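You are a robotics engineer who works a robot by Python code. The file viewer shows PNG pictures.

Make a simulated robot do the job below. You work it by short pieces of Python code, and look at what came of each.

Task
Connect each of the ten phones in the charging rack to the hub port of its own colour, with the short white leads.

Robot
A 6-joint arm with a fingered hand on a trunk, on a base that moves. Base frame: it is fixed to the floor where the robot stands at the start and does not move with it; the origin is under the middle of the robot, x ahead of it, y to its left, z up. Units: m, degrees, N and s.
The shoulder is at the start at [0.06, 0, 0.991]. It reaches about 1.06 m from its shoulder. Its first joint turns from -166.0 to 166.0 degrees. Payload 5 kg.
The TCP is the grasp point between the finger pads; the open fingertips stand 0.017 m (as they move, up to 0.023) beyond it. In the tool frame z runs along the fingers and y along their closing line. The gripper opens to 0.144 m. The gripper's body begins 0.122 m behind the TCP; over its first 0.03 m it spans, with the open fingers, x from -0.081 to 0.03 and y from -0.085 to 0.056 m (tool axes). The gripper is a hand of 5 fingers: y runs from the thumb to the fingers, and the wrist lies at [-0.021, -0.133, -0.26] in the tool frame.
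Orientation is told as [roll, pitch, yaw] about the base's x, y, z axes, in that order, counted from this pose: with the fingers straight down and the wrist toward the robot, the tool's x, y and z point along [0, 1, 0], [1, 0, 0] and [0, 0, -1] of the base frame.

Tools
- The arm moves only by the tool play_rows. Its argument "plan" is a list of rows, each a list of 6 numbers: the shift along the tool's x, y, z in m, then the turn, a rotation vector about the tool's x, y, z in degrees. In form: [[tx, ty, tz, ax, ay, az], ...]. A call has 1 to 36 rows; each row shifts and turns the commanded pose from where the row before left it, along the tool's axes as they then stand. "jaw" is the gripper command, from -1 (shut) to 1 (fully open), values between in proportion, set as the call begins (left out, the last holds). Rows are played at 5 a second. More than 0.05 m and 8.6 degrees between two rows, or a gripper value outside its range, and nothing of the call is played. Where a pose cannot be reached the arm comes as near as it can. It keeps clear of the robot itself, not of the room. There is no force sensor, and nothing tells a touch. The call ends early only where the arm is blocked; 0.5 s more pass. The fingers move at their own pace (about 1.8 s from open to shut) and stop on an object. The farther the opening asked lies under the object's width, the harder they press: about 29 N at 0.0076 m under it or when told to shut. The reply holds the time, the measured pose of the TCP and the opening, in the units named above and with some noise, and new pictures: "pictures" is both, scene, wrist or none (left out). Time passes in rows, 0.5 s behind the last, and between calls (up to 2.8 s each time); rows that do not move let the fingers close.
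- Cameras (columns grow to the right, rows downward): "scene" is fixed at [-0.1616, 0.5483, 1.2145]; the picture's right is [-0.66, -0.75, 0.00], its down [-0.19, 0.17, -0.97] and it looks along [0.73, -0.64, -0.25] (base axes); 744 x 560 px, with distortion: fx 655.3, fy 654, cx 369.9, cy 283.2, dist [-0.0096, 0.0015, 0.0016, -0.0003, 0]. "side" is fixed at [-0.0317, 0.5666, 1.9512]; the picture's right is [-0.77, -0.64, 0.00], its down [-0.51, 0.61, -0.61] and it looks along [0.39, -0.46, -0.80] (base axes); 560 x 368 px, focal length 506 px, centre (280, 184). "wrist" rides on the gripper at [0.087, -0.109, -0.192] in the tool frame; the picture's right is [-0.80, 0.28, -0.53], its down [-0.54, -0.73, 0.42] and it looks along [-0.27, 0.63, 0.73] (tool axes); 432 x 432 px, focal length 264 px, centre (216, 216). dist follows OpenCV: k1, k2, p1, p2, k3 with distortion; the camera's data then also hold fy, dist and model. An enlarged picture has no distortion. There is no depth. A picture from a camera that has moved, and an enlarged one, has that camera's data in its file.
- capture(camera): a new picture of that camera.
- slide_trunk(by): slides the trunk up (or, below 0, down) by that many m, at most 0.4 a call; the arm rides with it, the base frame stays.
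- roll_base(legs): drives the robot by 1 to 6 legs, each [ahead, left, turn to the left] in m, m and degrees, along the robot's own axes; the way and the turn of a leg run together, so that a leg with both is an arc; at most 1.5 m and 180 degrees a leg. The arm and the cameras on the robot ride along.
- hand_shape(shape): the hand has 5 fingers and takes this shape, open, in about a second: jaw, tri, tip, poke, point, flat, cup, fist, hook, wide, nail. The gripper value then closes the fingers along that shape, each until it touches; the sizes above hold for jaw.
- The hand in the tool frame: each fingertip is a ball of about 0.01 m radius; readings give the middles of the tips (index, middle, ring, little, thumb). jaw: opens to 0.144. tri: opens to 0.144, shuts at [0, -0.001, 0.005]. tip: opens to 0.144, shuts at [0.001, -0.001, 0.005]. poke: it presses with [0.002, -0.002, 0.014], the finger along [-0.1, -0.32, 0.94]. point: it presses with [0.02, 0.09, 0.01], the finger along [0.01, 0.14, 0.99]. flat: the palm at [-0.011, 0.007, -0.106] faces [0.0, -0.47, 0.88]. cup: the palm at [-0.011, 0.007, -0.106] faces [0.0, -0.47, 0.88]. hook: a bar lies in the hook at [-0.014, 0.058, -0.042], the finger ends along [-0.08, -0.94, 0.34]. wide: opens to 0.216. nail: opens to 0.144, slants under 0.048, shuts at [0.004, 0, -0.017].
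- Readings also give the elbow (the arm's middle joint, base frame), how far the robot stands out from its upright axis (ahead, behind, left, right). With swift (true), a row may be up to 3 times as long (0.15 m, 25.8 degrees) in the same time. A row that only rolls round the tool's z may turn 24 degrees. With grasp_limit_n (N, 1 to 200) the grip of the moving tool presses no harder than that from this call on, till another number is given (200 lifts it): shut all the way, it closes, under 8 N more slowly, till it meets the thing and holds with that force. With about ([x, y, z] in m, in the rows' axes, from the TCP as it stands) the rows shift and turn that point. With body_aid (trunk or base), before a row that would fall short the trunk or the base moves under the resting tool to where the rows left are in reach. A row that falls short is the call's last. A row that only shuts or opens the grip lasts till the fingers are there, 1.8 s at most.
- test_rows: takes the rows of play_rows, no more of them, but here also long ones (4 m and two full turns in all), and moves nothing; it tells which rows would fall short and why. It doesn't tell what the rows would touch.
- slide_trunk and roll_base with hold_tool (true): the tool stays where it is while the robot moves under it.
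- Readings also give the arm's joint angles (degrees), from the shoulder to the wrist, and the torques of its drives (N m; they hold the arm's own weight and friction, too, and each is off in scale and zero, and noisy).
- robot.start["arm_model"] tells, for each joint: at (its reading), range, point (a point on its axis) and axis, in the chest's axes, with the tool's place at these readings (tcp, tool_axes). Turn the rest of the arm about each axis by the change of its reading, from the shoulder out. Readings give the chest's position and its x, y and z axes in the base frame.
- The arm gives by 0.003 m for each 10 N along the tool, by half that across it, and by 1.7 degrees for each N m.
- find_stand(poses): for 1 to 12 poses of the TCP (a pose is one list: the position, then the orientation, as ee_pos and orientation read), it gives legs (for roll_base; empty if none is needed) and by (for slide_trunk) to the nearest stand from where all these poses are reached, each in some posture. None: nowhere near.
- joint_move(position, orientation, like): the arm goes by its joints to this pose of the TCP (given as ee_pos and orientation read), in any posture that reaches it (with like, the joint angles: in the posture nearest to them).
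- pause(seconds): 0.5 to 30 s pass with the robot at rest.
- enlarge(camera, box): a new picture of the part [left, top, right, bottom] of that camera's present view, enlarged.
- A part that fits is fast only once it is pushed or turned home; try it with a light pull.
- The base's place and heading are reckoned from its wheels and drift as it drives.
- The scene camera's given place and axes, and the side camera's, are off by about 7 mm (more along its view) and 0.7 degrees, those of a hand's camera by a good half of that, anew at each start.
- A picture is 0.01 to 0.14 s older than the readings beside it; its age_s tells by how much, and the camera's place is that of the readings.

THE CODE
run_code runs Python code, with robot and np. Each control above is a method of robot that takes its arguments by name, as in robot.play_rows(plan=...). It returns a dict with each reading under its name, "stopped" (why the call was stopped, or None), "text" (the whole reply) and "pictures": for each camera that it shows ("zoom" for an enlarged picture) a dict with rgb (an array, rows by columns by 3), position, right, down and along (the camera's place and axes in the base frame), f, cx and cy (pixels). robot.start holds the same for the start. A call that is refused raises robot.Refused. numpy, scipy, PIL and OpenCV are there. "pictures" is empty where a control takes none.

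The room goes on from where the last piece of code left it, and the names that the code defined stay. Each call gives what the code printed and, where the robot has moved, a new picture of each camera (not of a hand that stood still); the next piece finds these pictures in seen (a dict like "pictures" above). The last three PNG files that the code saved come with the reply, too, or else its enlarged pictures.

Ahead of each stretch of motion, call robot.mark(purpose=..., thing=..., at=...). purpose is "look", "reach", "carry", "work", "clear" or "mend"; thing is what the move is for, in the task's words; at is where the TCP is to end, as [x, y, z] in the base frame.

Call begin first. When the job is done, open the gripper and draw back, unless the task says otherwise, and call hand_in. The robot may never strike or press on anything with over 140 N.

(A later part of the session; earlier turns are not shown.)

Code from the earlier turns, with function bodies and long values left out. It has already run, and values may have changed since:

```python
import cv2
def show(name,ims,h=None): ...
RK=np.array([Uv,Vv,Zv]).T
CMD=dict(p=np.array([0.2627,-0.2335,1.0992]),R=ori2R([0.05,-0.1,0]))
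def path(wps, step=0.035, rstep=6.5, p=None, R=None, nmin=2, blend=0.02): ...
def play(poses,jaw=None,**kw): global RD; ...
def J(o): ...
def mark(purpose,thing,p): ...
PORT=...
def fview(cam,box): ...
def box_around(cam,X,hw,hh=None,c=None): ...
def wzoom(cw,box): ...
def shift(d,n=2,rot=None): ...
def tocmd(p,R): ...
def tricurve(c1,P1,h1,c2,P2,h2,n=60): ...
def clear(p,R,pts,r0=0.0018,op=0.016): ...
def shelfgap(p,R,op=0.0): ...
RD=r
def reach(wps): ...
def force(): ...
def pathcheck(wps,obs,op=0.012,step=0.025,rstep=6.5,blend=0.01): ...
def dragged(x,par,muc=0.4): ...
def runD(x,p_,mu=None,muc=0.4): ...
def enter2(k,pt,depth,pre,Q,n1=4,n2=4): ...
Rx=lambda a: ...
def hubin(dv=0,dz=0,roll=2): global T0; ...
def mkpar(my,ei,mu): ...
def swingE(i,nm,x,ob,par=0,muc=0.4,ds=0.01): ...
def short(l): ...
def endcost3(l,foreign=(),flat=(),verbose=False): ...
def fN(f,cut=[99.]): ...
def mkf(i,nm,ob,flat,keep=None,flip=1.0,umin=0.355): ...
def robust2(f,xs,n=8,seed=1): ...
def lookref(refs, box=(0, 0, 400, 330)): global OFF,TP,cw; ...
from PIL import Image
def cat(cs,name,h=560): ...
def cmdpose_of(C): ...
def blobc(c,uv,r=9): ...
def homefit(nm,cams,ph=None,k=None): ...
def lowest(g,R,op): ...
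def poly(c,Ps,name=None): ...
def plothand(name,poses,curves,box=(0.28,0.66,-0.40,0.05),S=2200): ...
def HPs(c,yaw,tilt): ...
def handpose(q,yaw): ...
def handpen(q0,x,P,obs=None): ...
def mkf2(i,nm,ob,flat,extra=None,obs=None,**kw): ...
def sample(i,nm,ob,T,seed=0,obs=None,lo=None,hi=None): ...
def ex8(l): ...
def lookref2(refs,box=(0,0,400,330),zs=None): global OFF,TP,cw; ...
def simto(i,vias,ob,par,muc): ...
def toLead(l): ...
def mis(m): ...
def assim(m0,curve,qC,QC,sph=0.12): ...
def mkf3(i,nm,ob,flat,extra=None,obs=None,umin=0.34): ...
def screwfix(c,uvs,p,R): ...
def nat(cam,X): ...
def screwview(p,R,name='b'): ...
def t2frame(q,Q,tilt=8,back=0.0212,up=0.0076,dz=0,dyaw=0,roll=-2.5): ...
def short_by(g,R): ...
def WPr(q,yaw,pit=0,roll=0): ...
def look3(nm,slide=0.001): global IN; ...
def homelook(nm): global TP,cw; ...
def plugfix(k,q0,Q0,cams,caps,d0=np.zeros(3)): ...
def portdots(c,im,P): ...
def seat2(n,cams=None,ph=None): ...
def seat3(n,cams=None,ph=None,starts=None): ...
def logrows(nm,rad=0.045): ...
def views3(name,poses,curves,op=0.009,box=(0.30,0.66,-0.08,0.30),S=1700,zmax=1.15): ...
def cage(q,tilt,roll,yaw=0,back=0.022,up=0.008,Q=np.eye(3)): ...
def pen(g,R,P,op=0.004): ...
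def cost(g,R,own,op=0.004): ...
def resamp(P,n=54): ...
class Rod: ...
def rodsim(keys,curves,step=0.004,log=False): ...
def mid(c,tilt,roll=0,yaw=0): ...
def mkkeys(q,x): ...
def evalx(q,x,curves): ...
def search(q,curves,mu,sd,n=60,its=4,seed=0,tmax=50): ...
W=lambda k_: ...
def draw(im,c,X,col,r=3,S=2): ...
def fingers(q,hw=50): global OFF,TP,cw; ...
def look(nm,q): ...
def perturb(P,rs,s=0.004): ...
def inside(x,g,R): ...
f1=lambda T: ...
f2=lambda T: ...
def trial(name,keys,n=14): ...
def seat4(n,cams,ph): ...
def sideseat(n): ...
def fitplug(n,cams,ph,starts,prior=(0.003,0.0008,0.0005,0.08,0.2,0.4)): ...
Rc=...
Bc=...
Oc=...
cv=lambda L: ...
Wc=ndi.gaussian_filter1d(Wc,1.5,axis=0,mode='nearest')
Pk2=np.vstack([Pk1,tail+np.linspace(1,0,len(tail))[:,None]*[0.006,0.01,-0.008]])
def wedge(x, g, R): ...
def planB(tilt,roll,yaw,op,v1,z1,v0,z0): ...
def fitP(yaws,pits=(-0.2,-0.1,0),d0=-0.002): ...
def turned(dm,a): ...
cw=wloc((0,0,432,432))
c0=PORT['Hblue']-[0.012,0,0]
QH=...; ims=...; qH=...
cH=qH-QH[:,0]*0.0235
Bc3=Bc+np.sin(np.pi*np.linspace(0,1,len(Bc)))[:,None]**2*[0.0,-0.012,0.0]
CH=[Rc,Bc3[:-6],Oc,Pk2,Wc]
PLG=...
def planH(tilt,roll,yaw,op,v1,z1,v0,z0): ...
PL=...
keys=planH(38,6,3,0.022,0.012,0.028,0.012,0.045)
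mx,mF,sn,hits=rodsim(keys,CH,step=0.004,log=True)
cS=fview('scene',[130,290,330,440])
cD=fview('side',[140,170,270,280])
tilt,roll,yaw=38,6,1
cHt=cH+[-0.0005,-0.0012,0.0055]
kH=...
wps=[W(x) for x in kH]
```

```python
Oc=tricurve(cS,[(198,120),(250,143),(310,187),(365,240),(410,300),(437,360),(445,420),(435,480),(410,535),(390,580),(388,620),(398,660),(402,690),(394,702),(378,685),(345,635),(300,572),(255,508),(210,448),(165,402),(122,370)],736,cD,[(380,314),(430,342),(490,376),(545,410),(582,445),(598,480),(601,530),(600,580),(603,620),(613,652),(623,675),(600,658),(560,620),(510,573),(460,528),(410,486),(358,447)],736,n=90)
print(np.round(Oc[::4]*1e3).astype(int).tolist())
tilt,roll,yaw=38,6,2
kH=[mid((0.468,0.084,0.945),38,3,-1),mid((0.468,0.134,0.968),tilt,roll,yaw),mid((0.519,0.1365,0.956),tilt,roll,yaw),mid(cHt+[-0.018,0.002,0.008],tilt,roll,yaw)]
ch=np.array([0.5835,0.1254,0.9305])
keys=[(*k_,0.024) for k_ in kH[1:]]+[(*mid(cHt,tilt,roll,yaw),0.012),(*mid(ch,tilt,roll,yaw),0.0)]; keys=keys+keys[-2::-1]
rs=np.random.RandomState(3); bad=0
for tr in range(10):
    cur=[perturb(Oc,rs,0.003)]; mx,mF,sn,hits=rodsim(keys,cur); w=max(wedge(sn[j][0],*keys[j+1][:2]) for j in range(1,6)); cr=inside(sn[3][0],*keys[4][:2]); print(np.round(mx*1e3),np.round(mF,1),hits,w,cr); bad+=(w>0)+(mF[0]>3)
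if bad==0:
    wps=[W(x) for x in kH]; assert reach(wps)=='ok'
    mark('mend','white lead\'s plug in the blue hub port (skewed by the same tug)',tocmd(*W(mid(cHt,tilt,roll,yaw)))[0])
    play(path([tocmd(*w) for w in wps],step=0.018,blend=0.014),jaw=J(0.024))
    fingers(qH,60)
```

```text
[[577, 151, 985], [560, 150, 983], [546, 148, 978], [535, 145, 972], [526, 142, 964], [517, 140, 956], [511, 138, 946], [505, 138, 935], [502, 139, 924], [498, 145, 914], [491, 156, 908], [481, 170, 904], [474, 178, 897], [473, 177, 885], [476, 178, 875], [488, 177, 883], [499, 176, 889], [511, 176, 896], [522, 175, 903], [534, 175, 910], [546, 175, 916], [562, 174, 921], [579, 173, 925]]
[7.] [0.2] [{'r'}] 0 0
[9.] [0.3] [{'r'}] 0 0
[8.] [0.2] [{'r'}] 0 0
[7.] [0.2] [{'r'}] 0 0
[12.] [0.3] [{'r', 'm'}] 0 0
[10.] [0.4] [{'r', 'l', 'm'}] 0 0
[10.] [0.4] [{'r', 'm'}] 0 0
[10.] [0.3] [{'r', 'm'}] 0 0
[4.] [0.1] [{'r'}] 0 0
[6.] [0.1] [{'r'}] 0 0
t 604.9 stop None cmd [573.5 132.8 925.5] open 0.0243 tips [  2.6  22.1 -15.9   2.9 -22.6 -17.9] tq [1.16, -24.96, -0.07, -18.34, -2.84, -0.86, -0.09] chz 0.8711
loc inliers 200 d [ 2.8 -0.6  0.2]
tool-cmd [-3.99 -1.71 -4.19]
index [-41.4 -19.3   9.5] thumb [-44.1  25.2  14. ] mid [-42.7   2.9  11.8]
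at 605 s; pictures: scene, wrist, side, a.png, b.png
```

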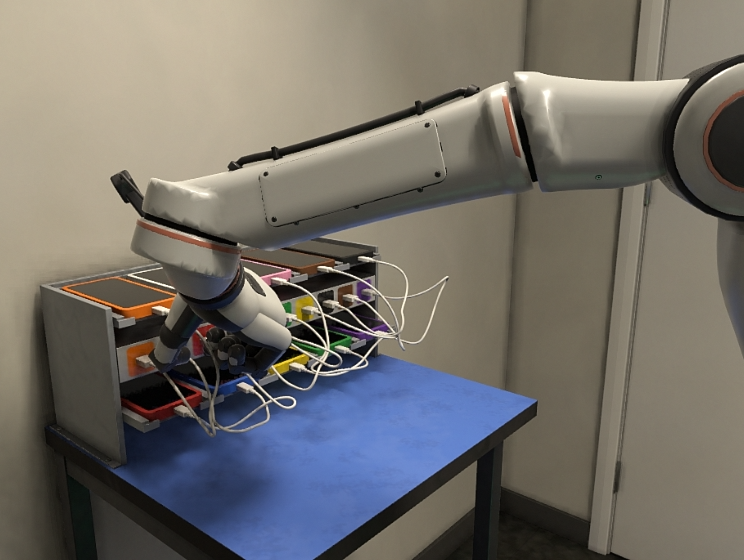

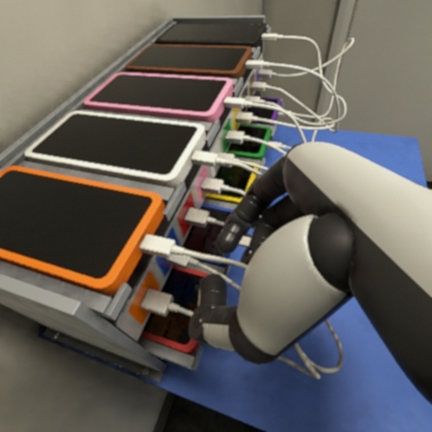

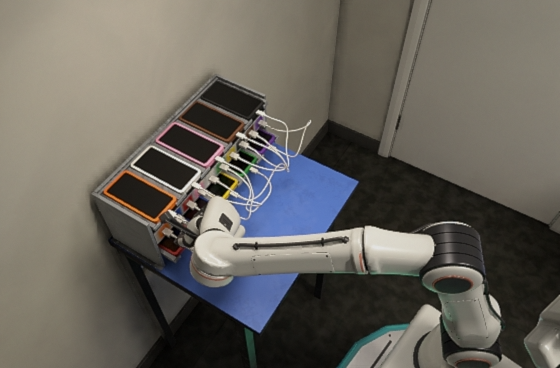

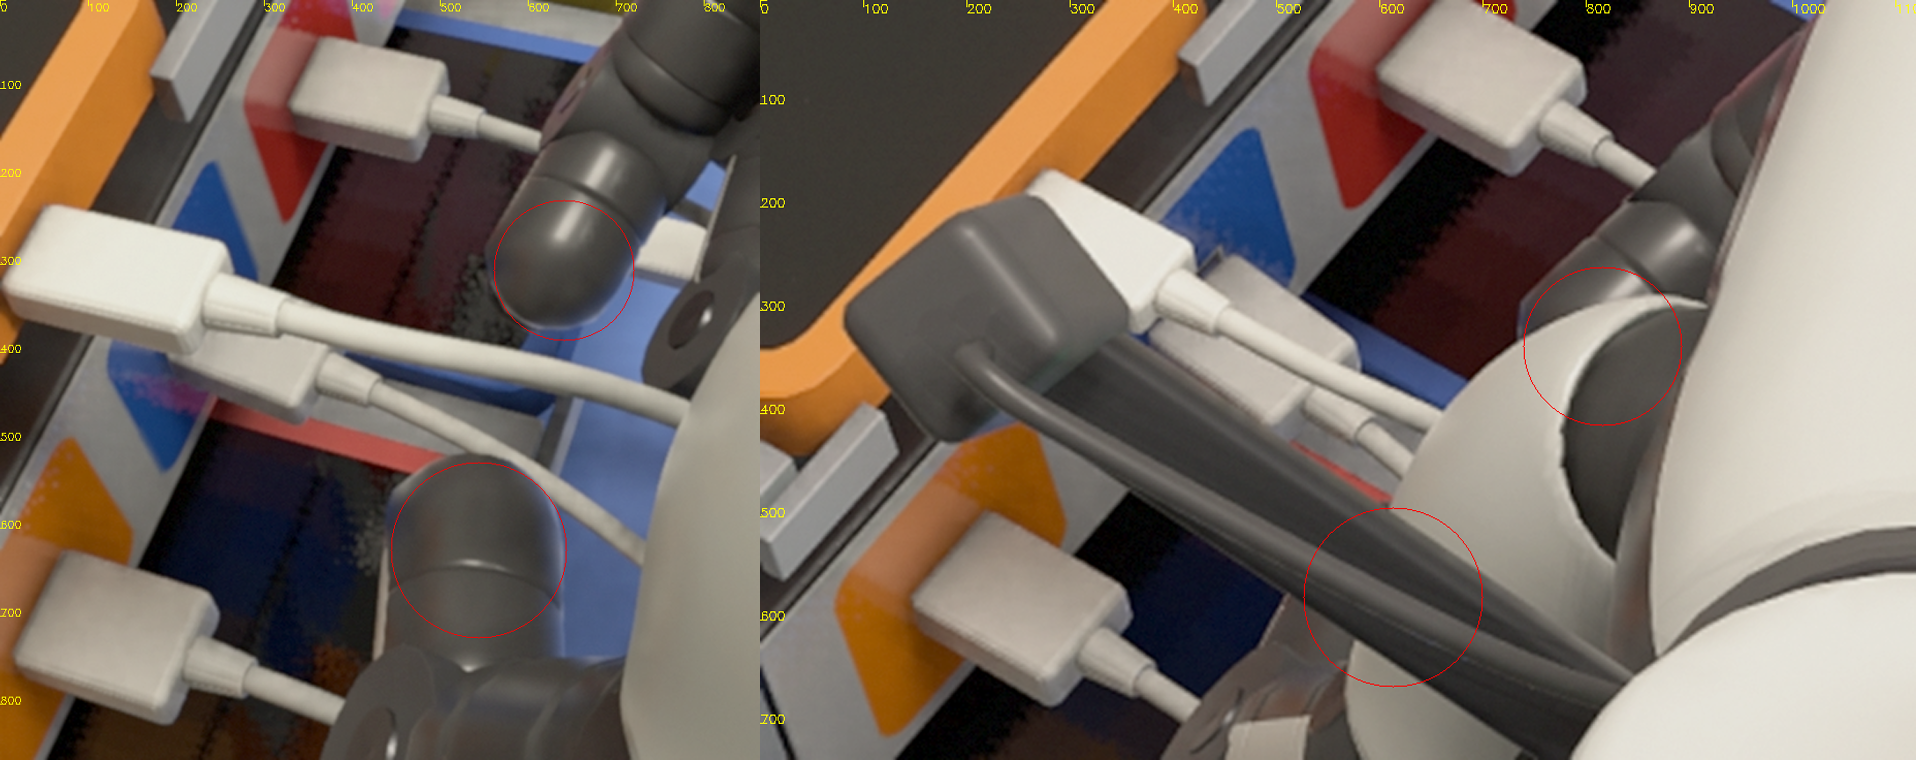

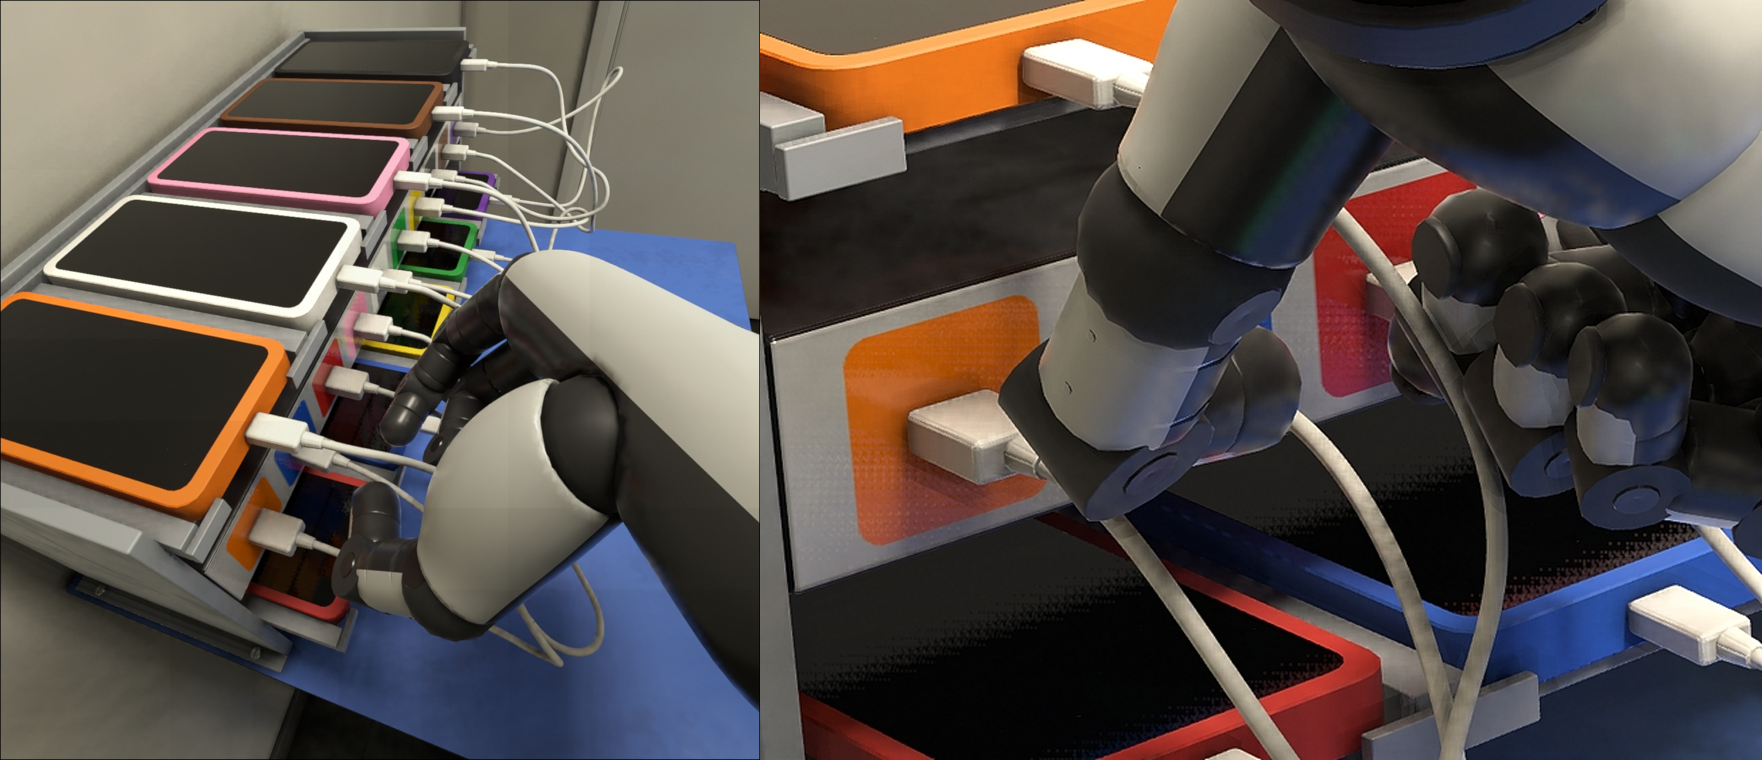

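```python
OFF=np.array([-0.004,-0.0017,-0.004]); cHt=cH+[-0.0003,-0.0008,0.0052]
w=W(mid(cHt,tilt,roll,yaw))
mark('mend','white lead\'s plug in the blue hub port (grip)',tocmd(*w)[0])
play(path([tocmd(*w)],nmin=4),jaw=J(0.012))
Tfree=np.array(RD['joint torques']); T0=Tfree
fingers(qH,44)
```

```text
t 606.1 stop None cmd [591.9 131.2 917.4] open 0.0131 tips [  5.3  14.8 -15.9   2.7 -17.1 -18.5] tq [1.2, -26.47, -0.26, -18.0, -2.74, -0.73, -0.04] chz 0.8711
loc inliers 199 d [ 1.6 -0.9  1.4]
tool-cmd [-4.79 -0.82 -3.22]
index [-21.9 -12.7   4.5] thumb [-26.8  18.9   6.9] mid [-24.4   3.1   5.7]
at 606 s; pictures: scene, wrist, side, a.png, b.png
```

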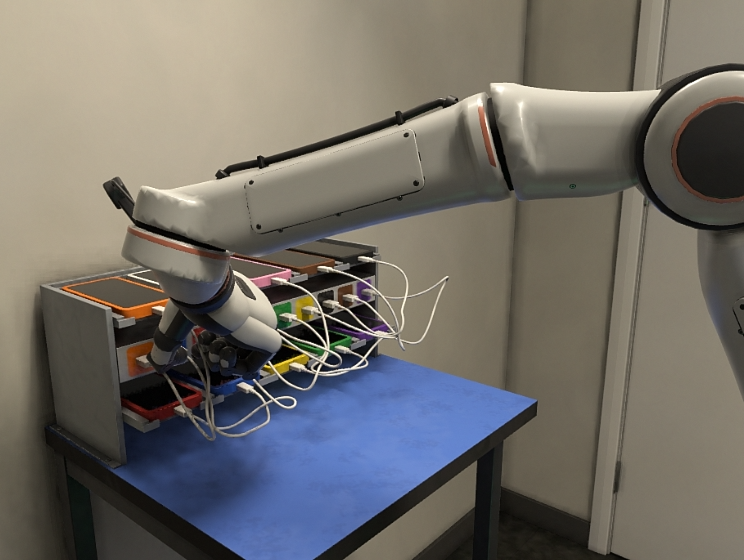

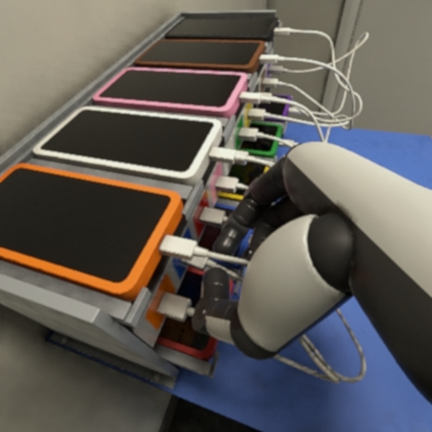

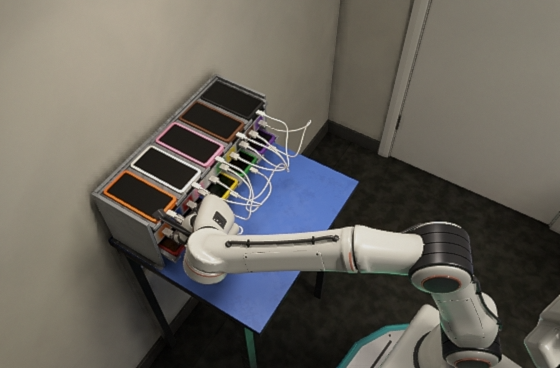

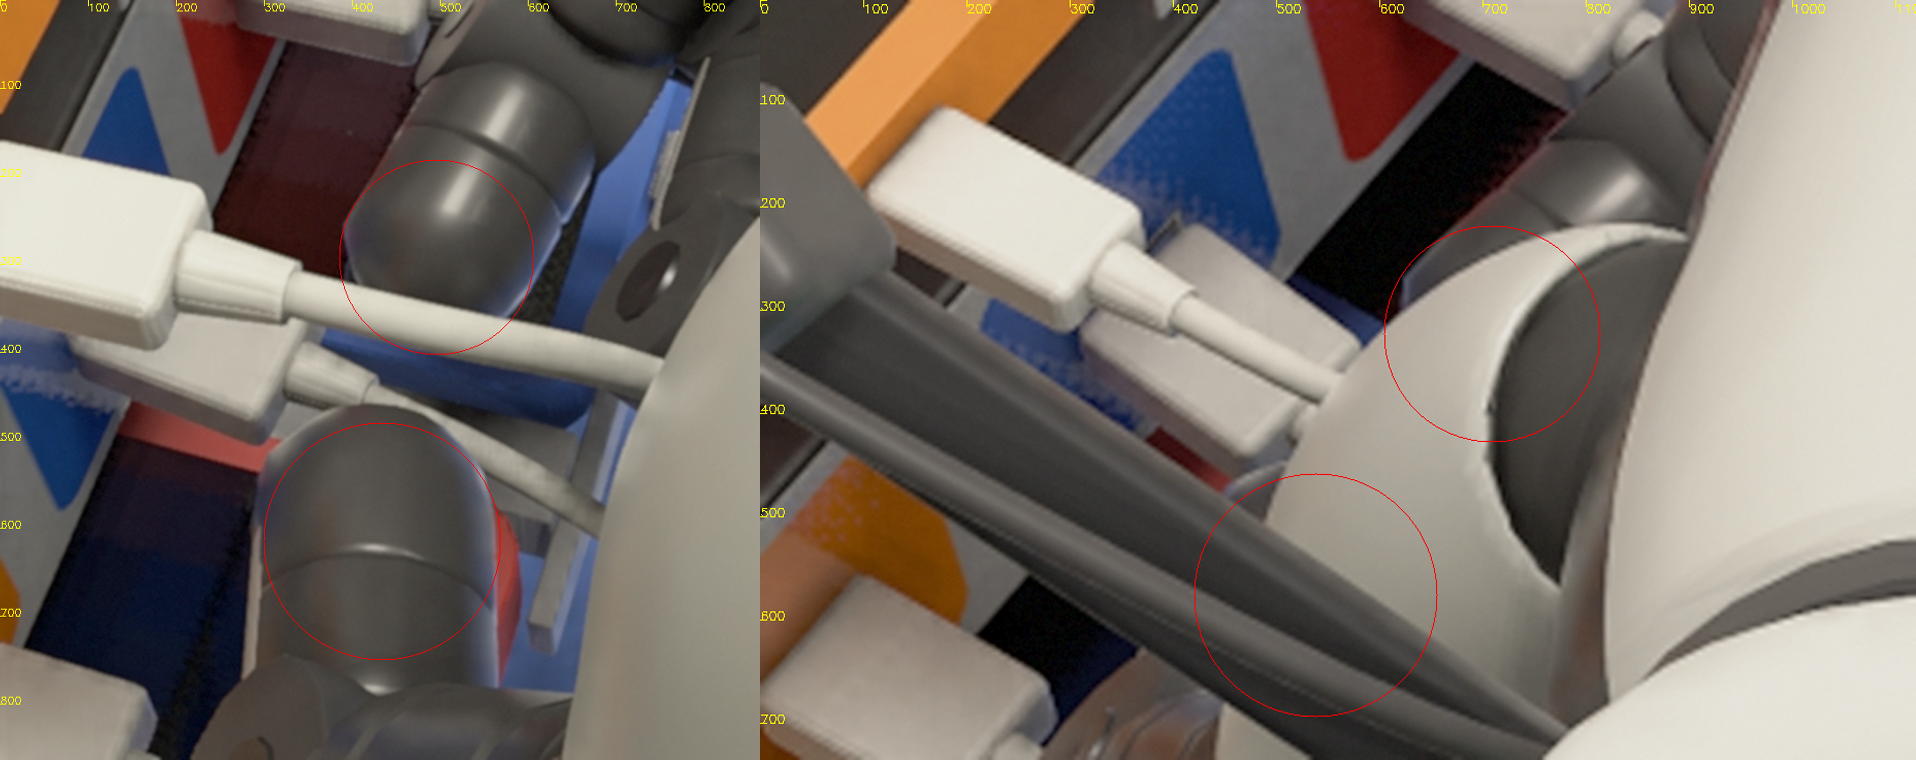

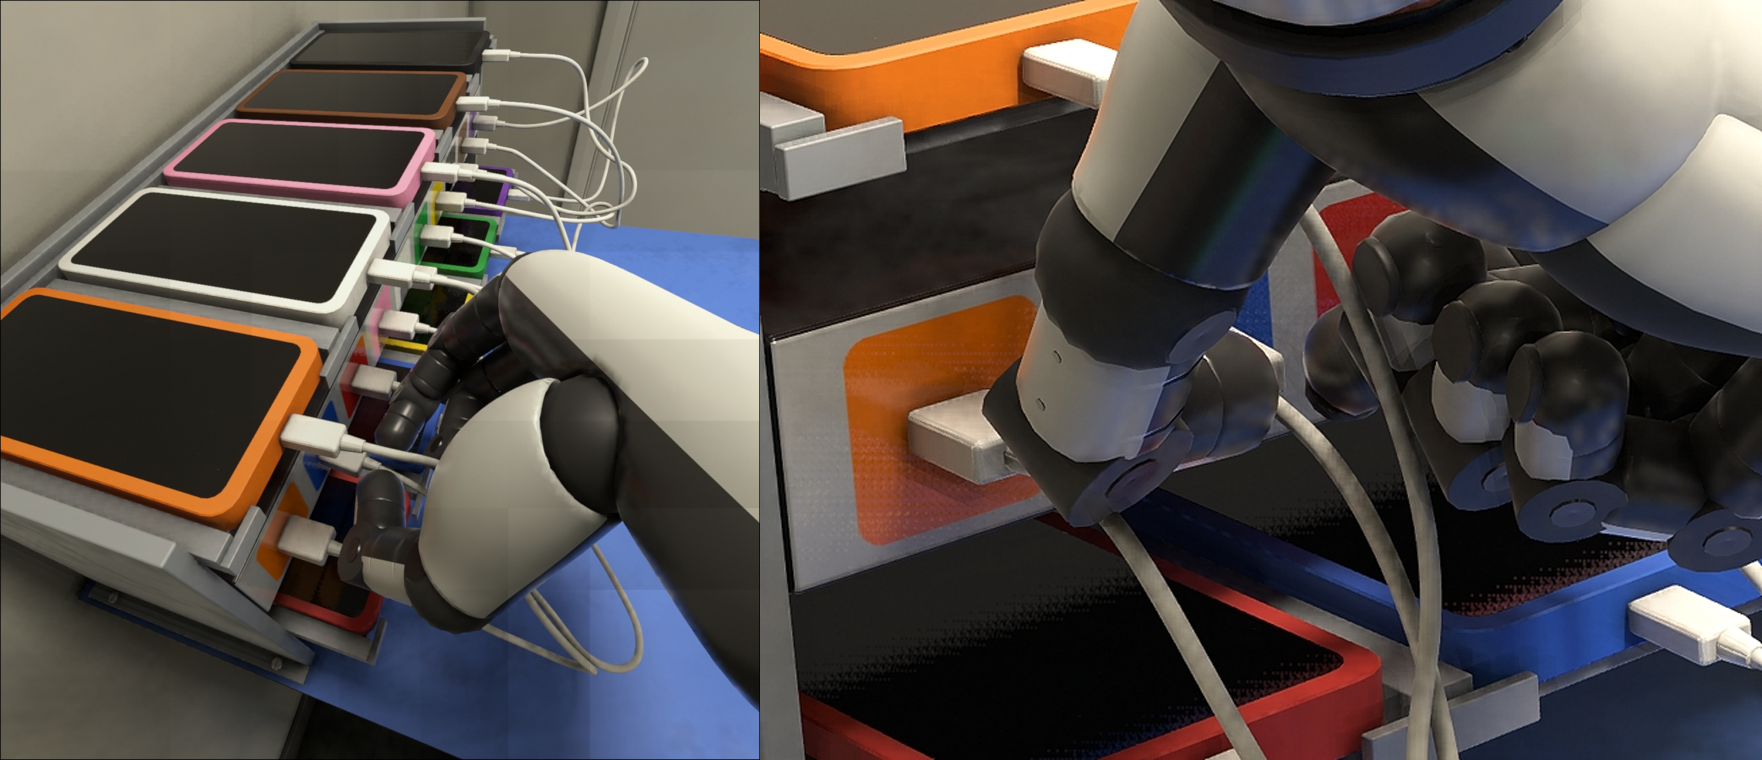

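```python
d=np.array([0.0005,-0.001,-0.001]); play(shift(d,2)+[(CMD['p']+RK@d,CMD['R'].copy())],jaw=-1,grasp_limit_n=10)
print('F',force()); fingers(qH,44)
def fitH(yaws,d0=-0.0005):
    c0=PORT['Hblue']-[0.012,0,0]
    q2,Q2,ims=fitplug('Hblue',[wzoom(cw,box_around('wrist',c0,30)),fview('side',box_around('side',c0,16))],np.zeros(3),[[d0,0.0003,0,0,p,y] for p in (-0.06,0.02) for y in yaws],prior=(0.003,0.0003,0.00003,0.02,0.04,0.4)); show('c',ims,760)
fitH((-0.12,-0.04))
```

```text
t 607.7 stop None cmd [592.4 130.2 916.4] open 0.0029 tips [  4.6  12.4 -15.2   3.  -11.9 -17.9] tq [-0.56, -25.26, 0.23, -18.77, -2.48, -1.16, -0.19] chz 0.8711
F 1.4
loc inliers 192 d [ 1.4 -0.6  0.4]
tool-cmd [-4.76 -1.49 -2.82]
index [-21.6 -12.    3. ] thumb [-25.5  12.1   5.7] mid [-23.5   0.1   4.4]
Hblue front - port [-1.22  0.73  0.  ] [ 0.2 -1.1 -5.3] q [603.7 127.2 924.8] 29
at 608 s; pictures: scene, wrist, side, a.png, b.png, c.png
```

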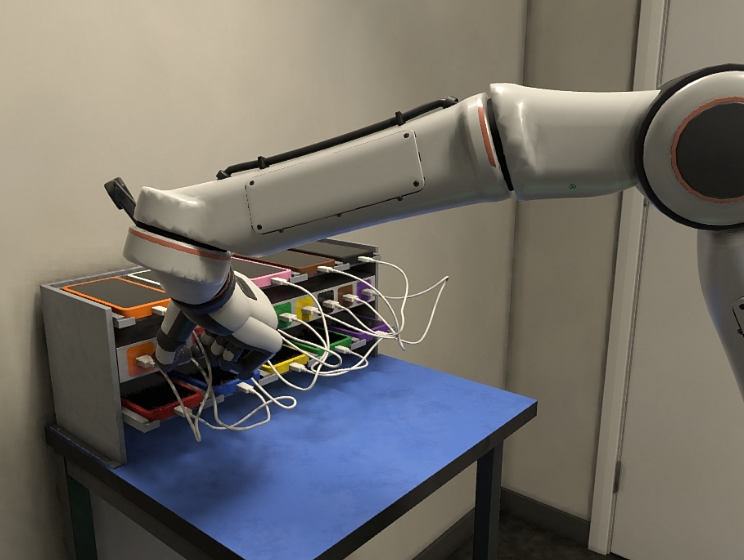

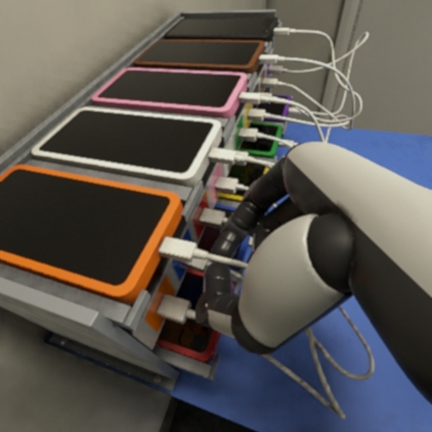

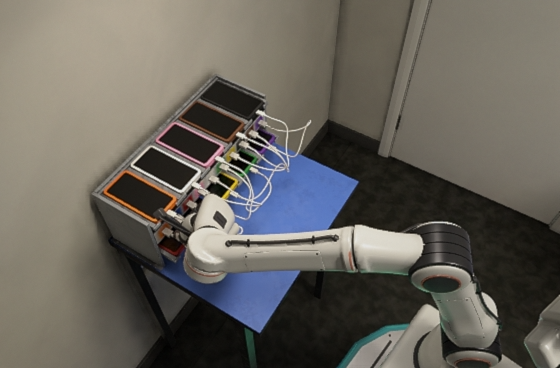

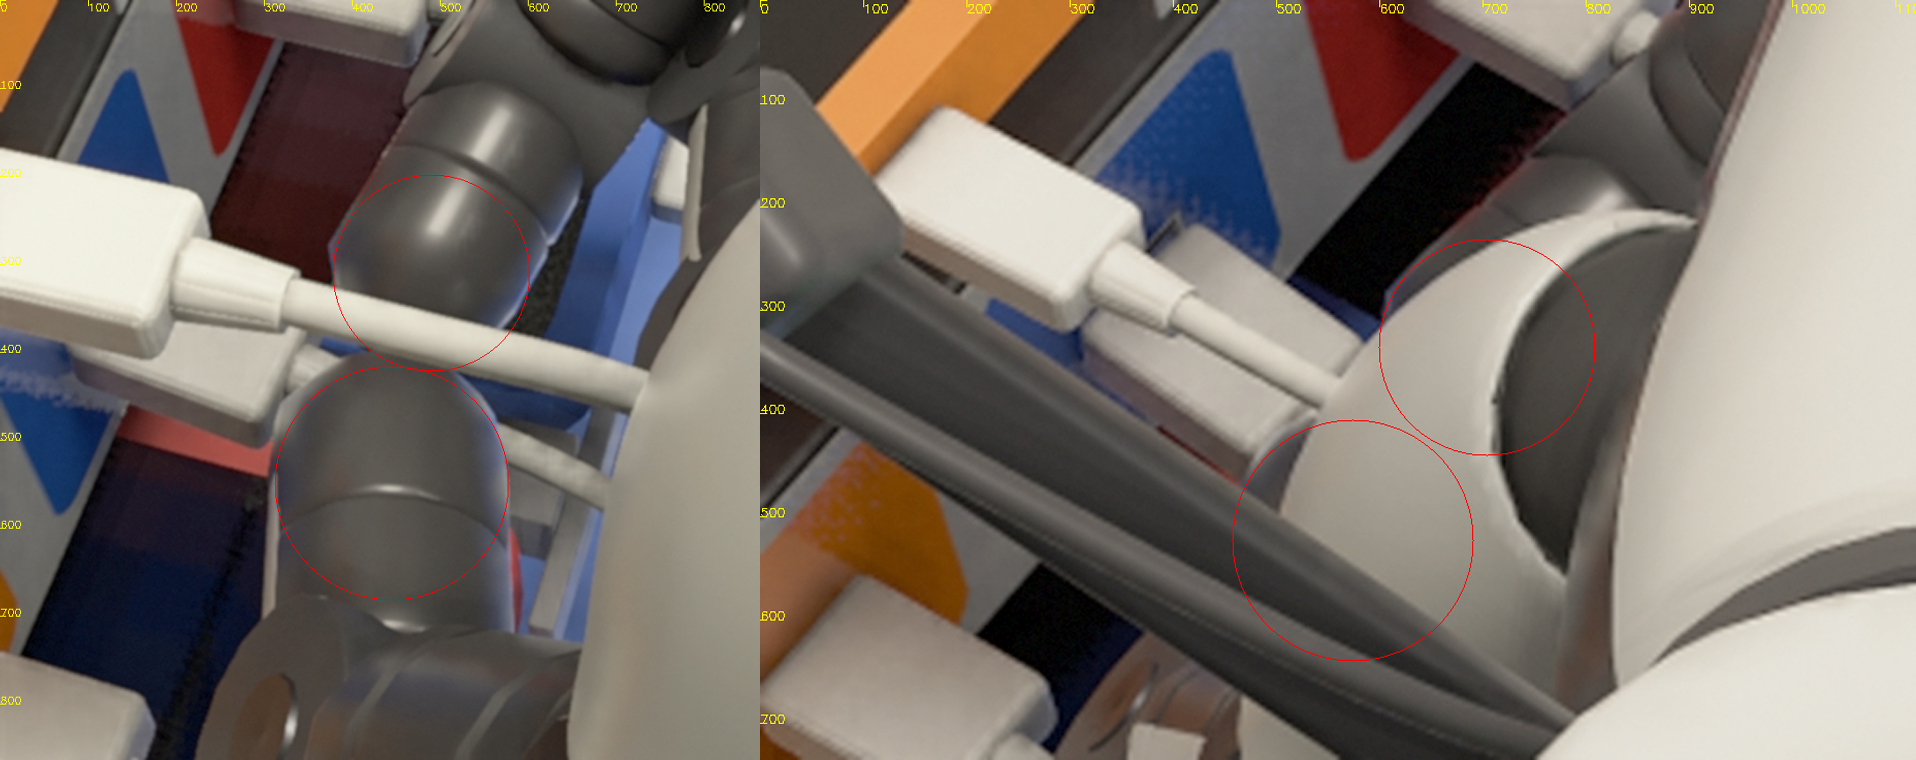

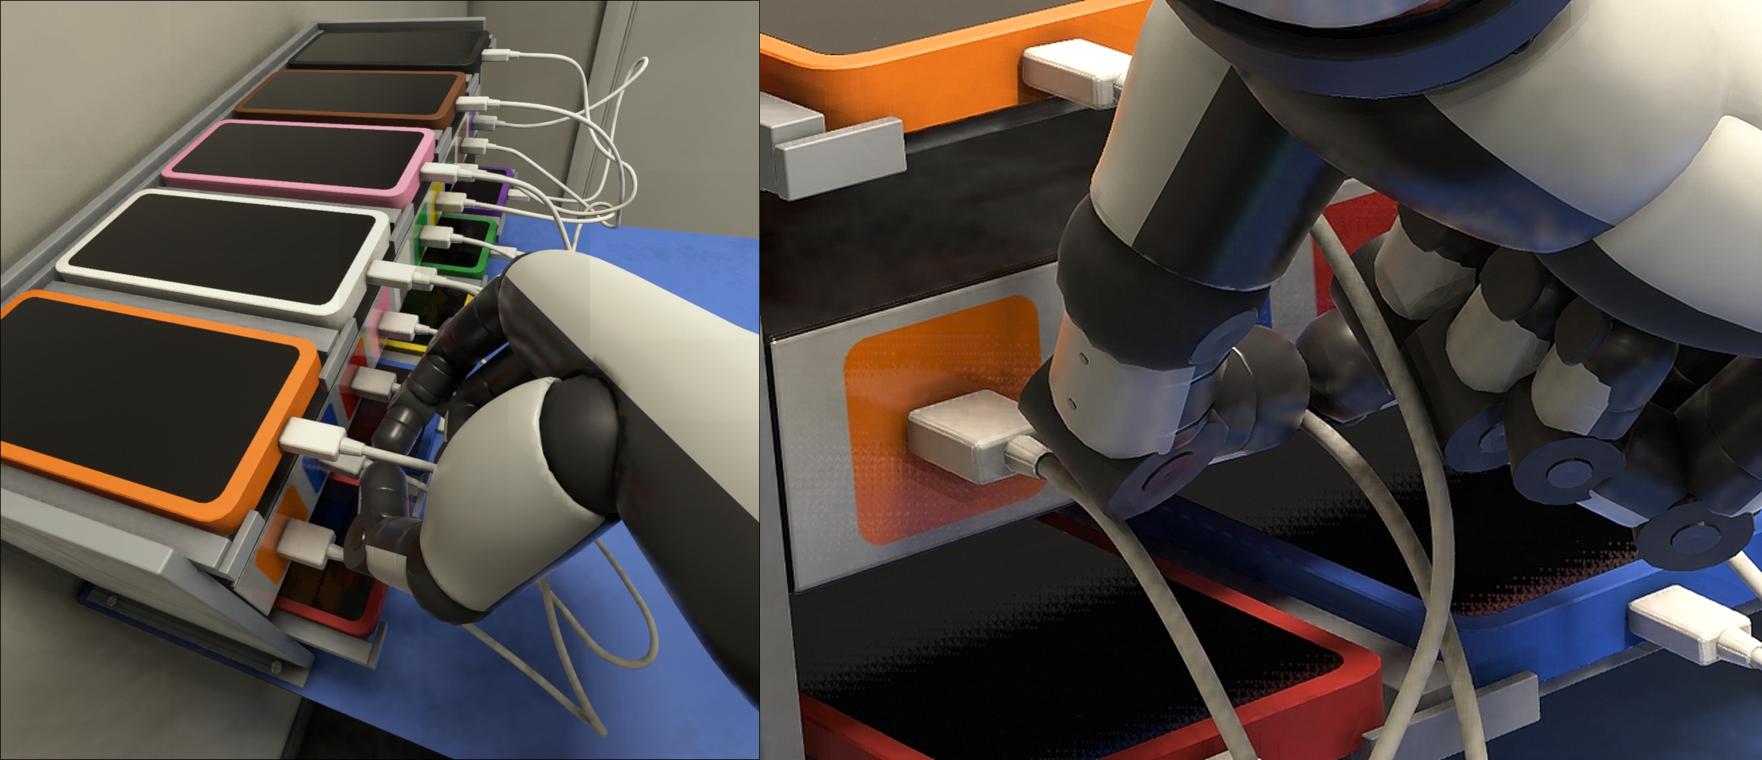

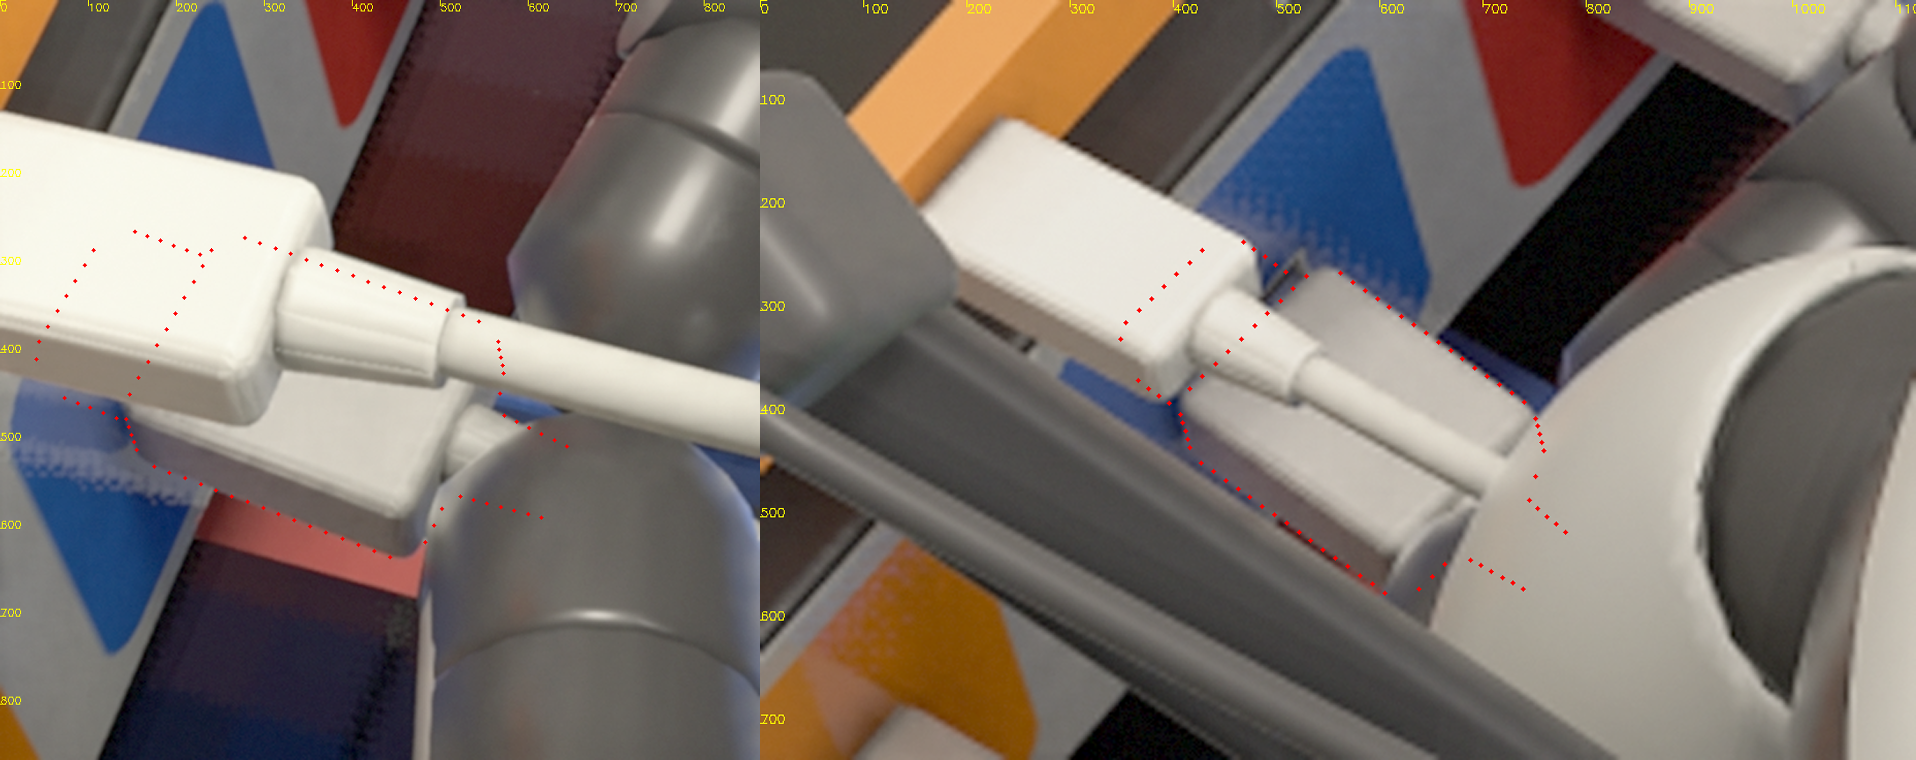

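```python
p0=CMD['p'].copy(); R_=CMD['R'].copy()
mark('mend','white lead\'s plug in the blue hub port (straighten and press home)',p0+RK@np.array([0.009,-0.0018,0.001]))
play(path([(p0+RK@np.array([0.003,-0.002,0.0008]),R_),(p0+RK@np.array([0.009,-0.0018,0.001]),R_)],nmin=5,blend=0.001))
print('F',force()); fingers(qH,44); fitH((-0.05,0.03),0.0)
```

```text
t 609.6 stop None cmd [601.4 128.4 917.4] open 0.0036 tips [  4.6  12.4 -15.2   1.1 -11.3 -19.3] tq [0.08, -25.99, 0.43, -21.79, -4.03, -3.61, 0.3] chz 0.8707
F 15.6
loc inliers 198 d [ 1.5 -0.2  1.3]
tool-cmd [-10.1   -1.74  -1.91]
index [-18.  -14.    4.9] thumb [-24.1   9.4   7.5] mid [-21.   -2.3   6.2]
Hblue front - port [-0.2   0.4   0.01] [-2.3  1.7 -1.1] q [604.7 126.  925.3] 30
at 610 s; pictures: scene, wrist, side, a.png, b.png, c.png
```

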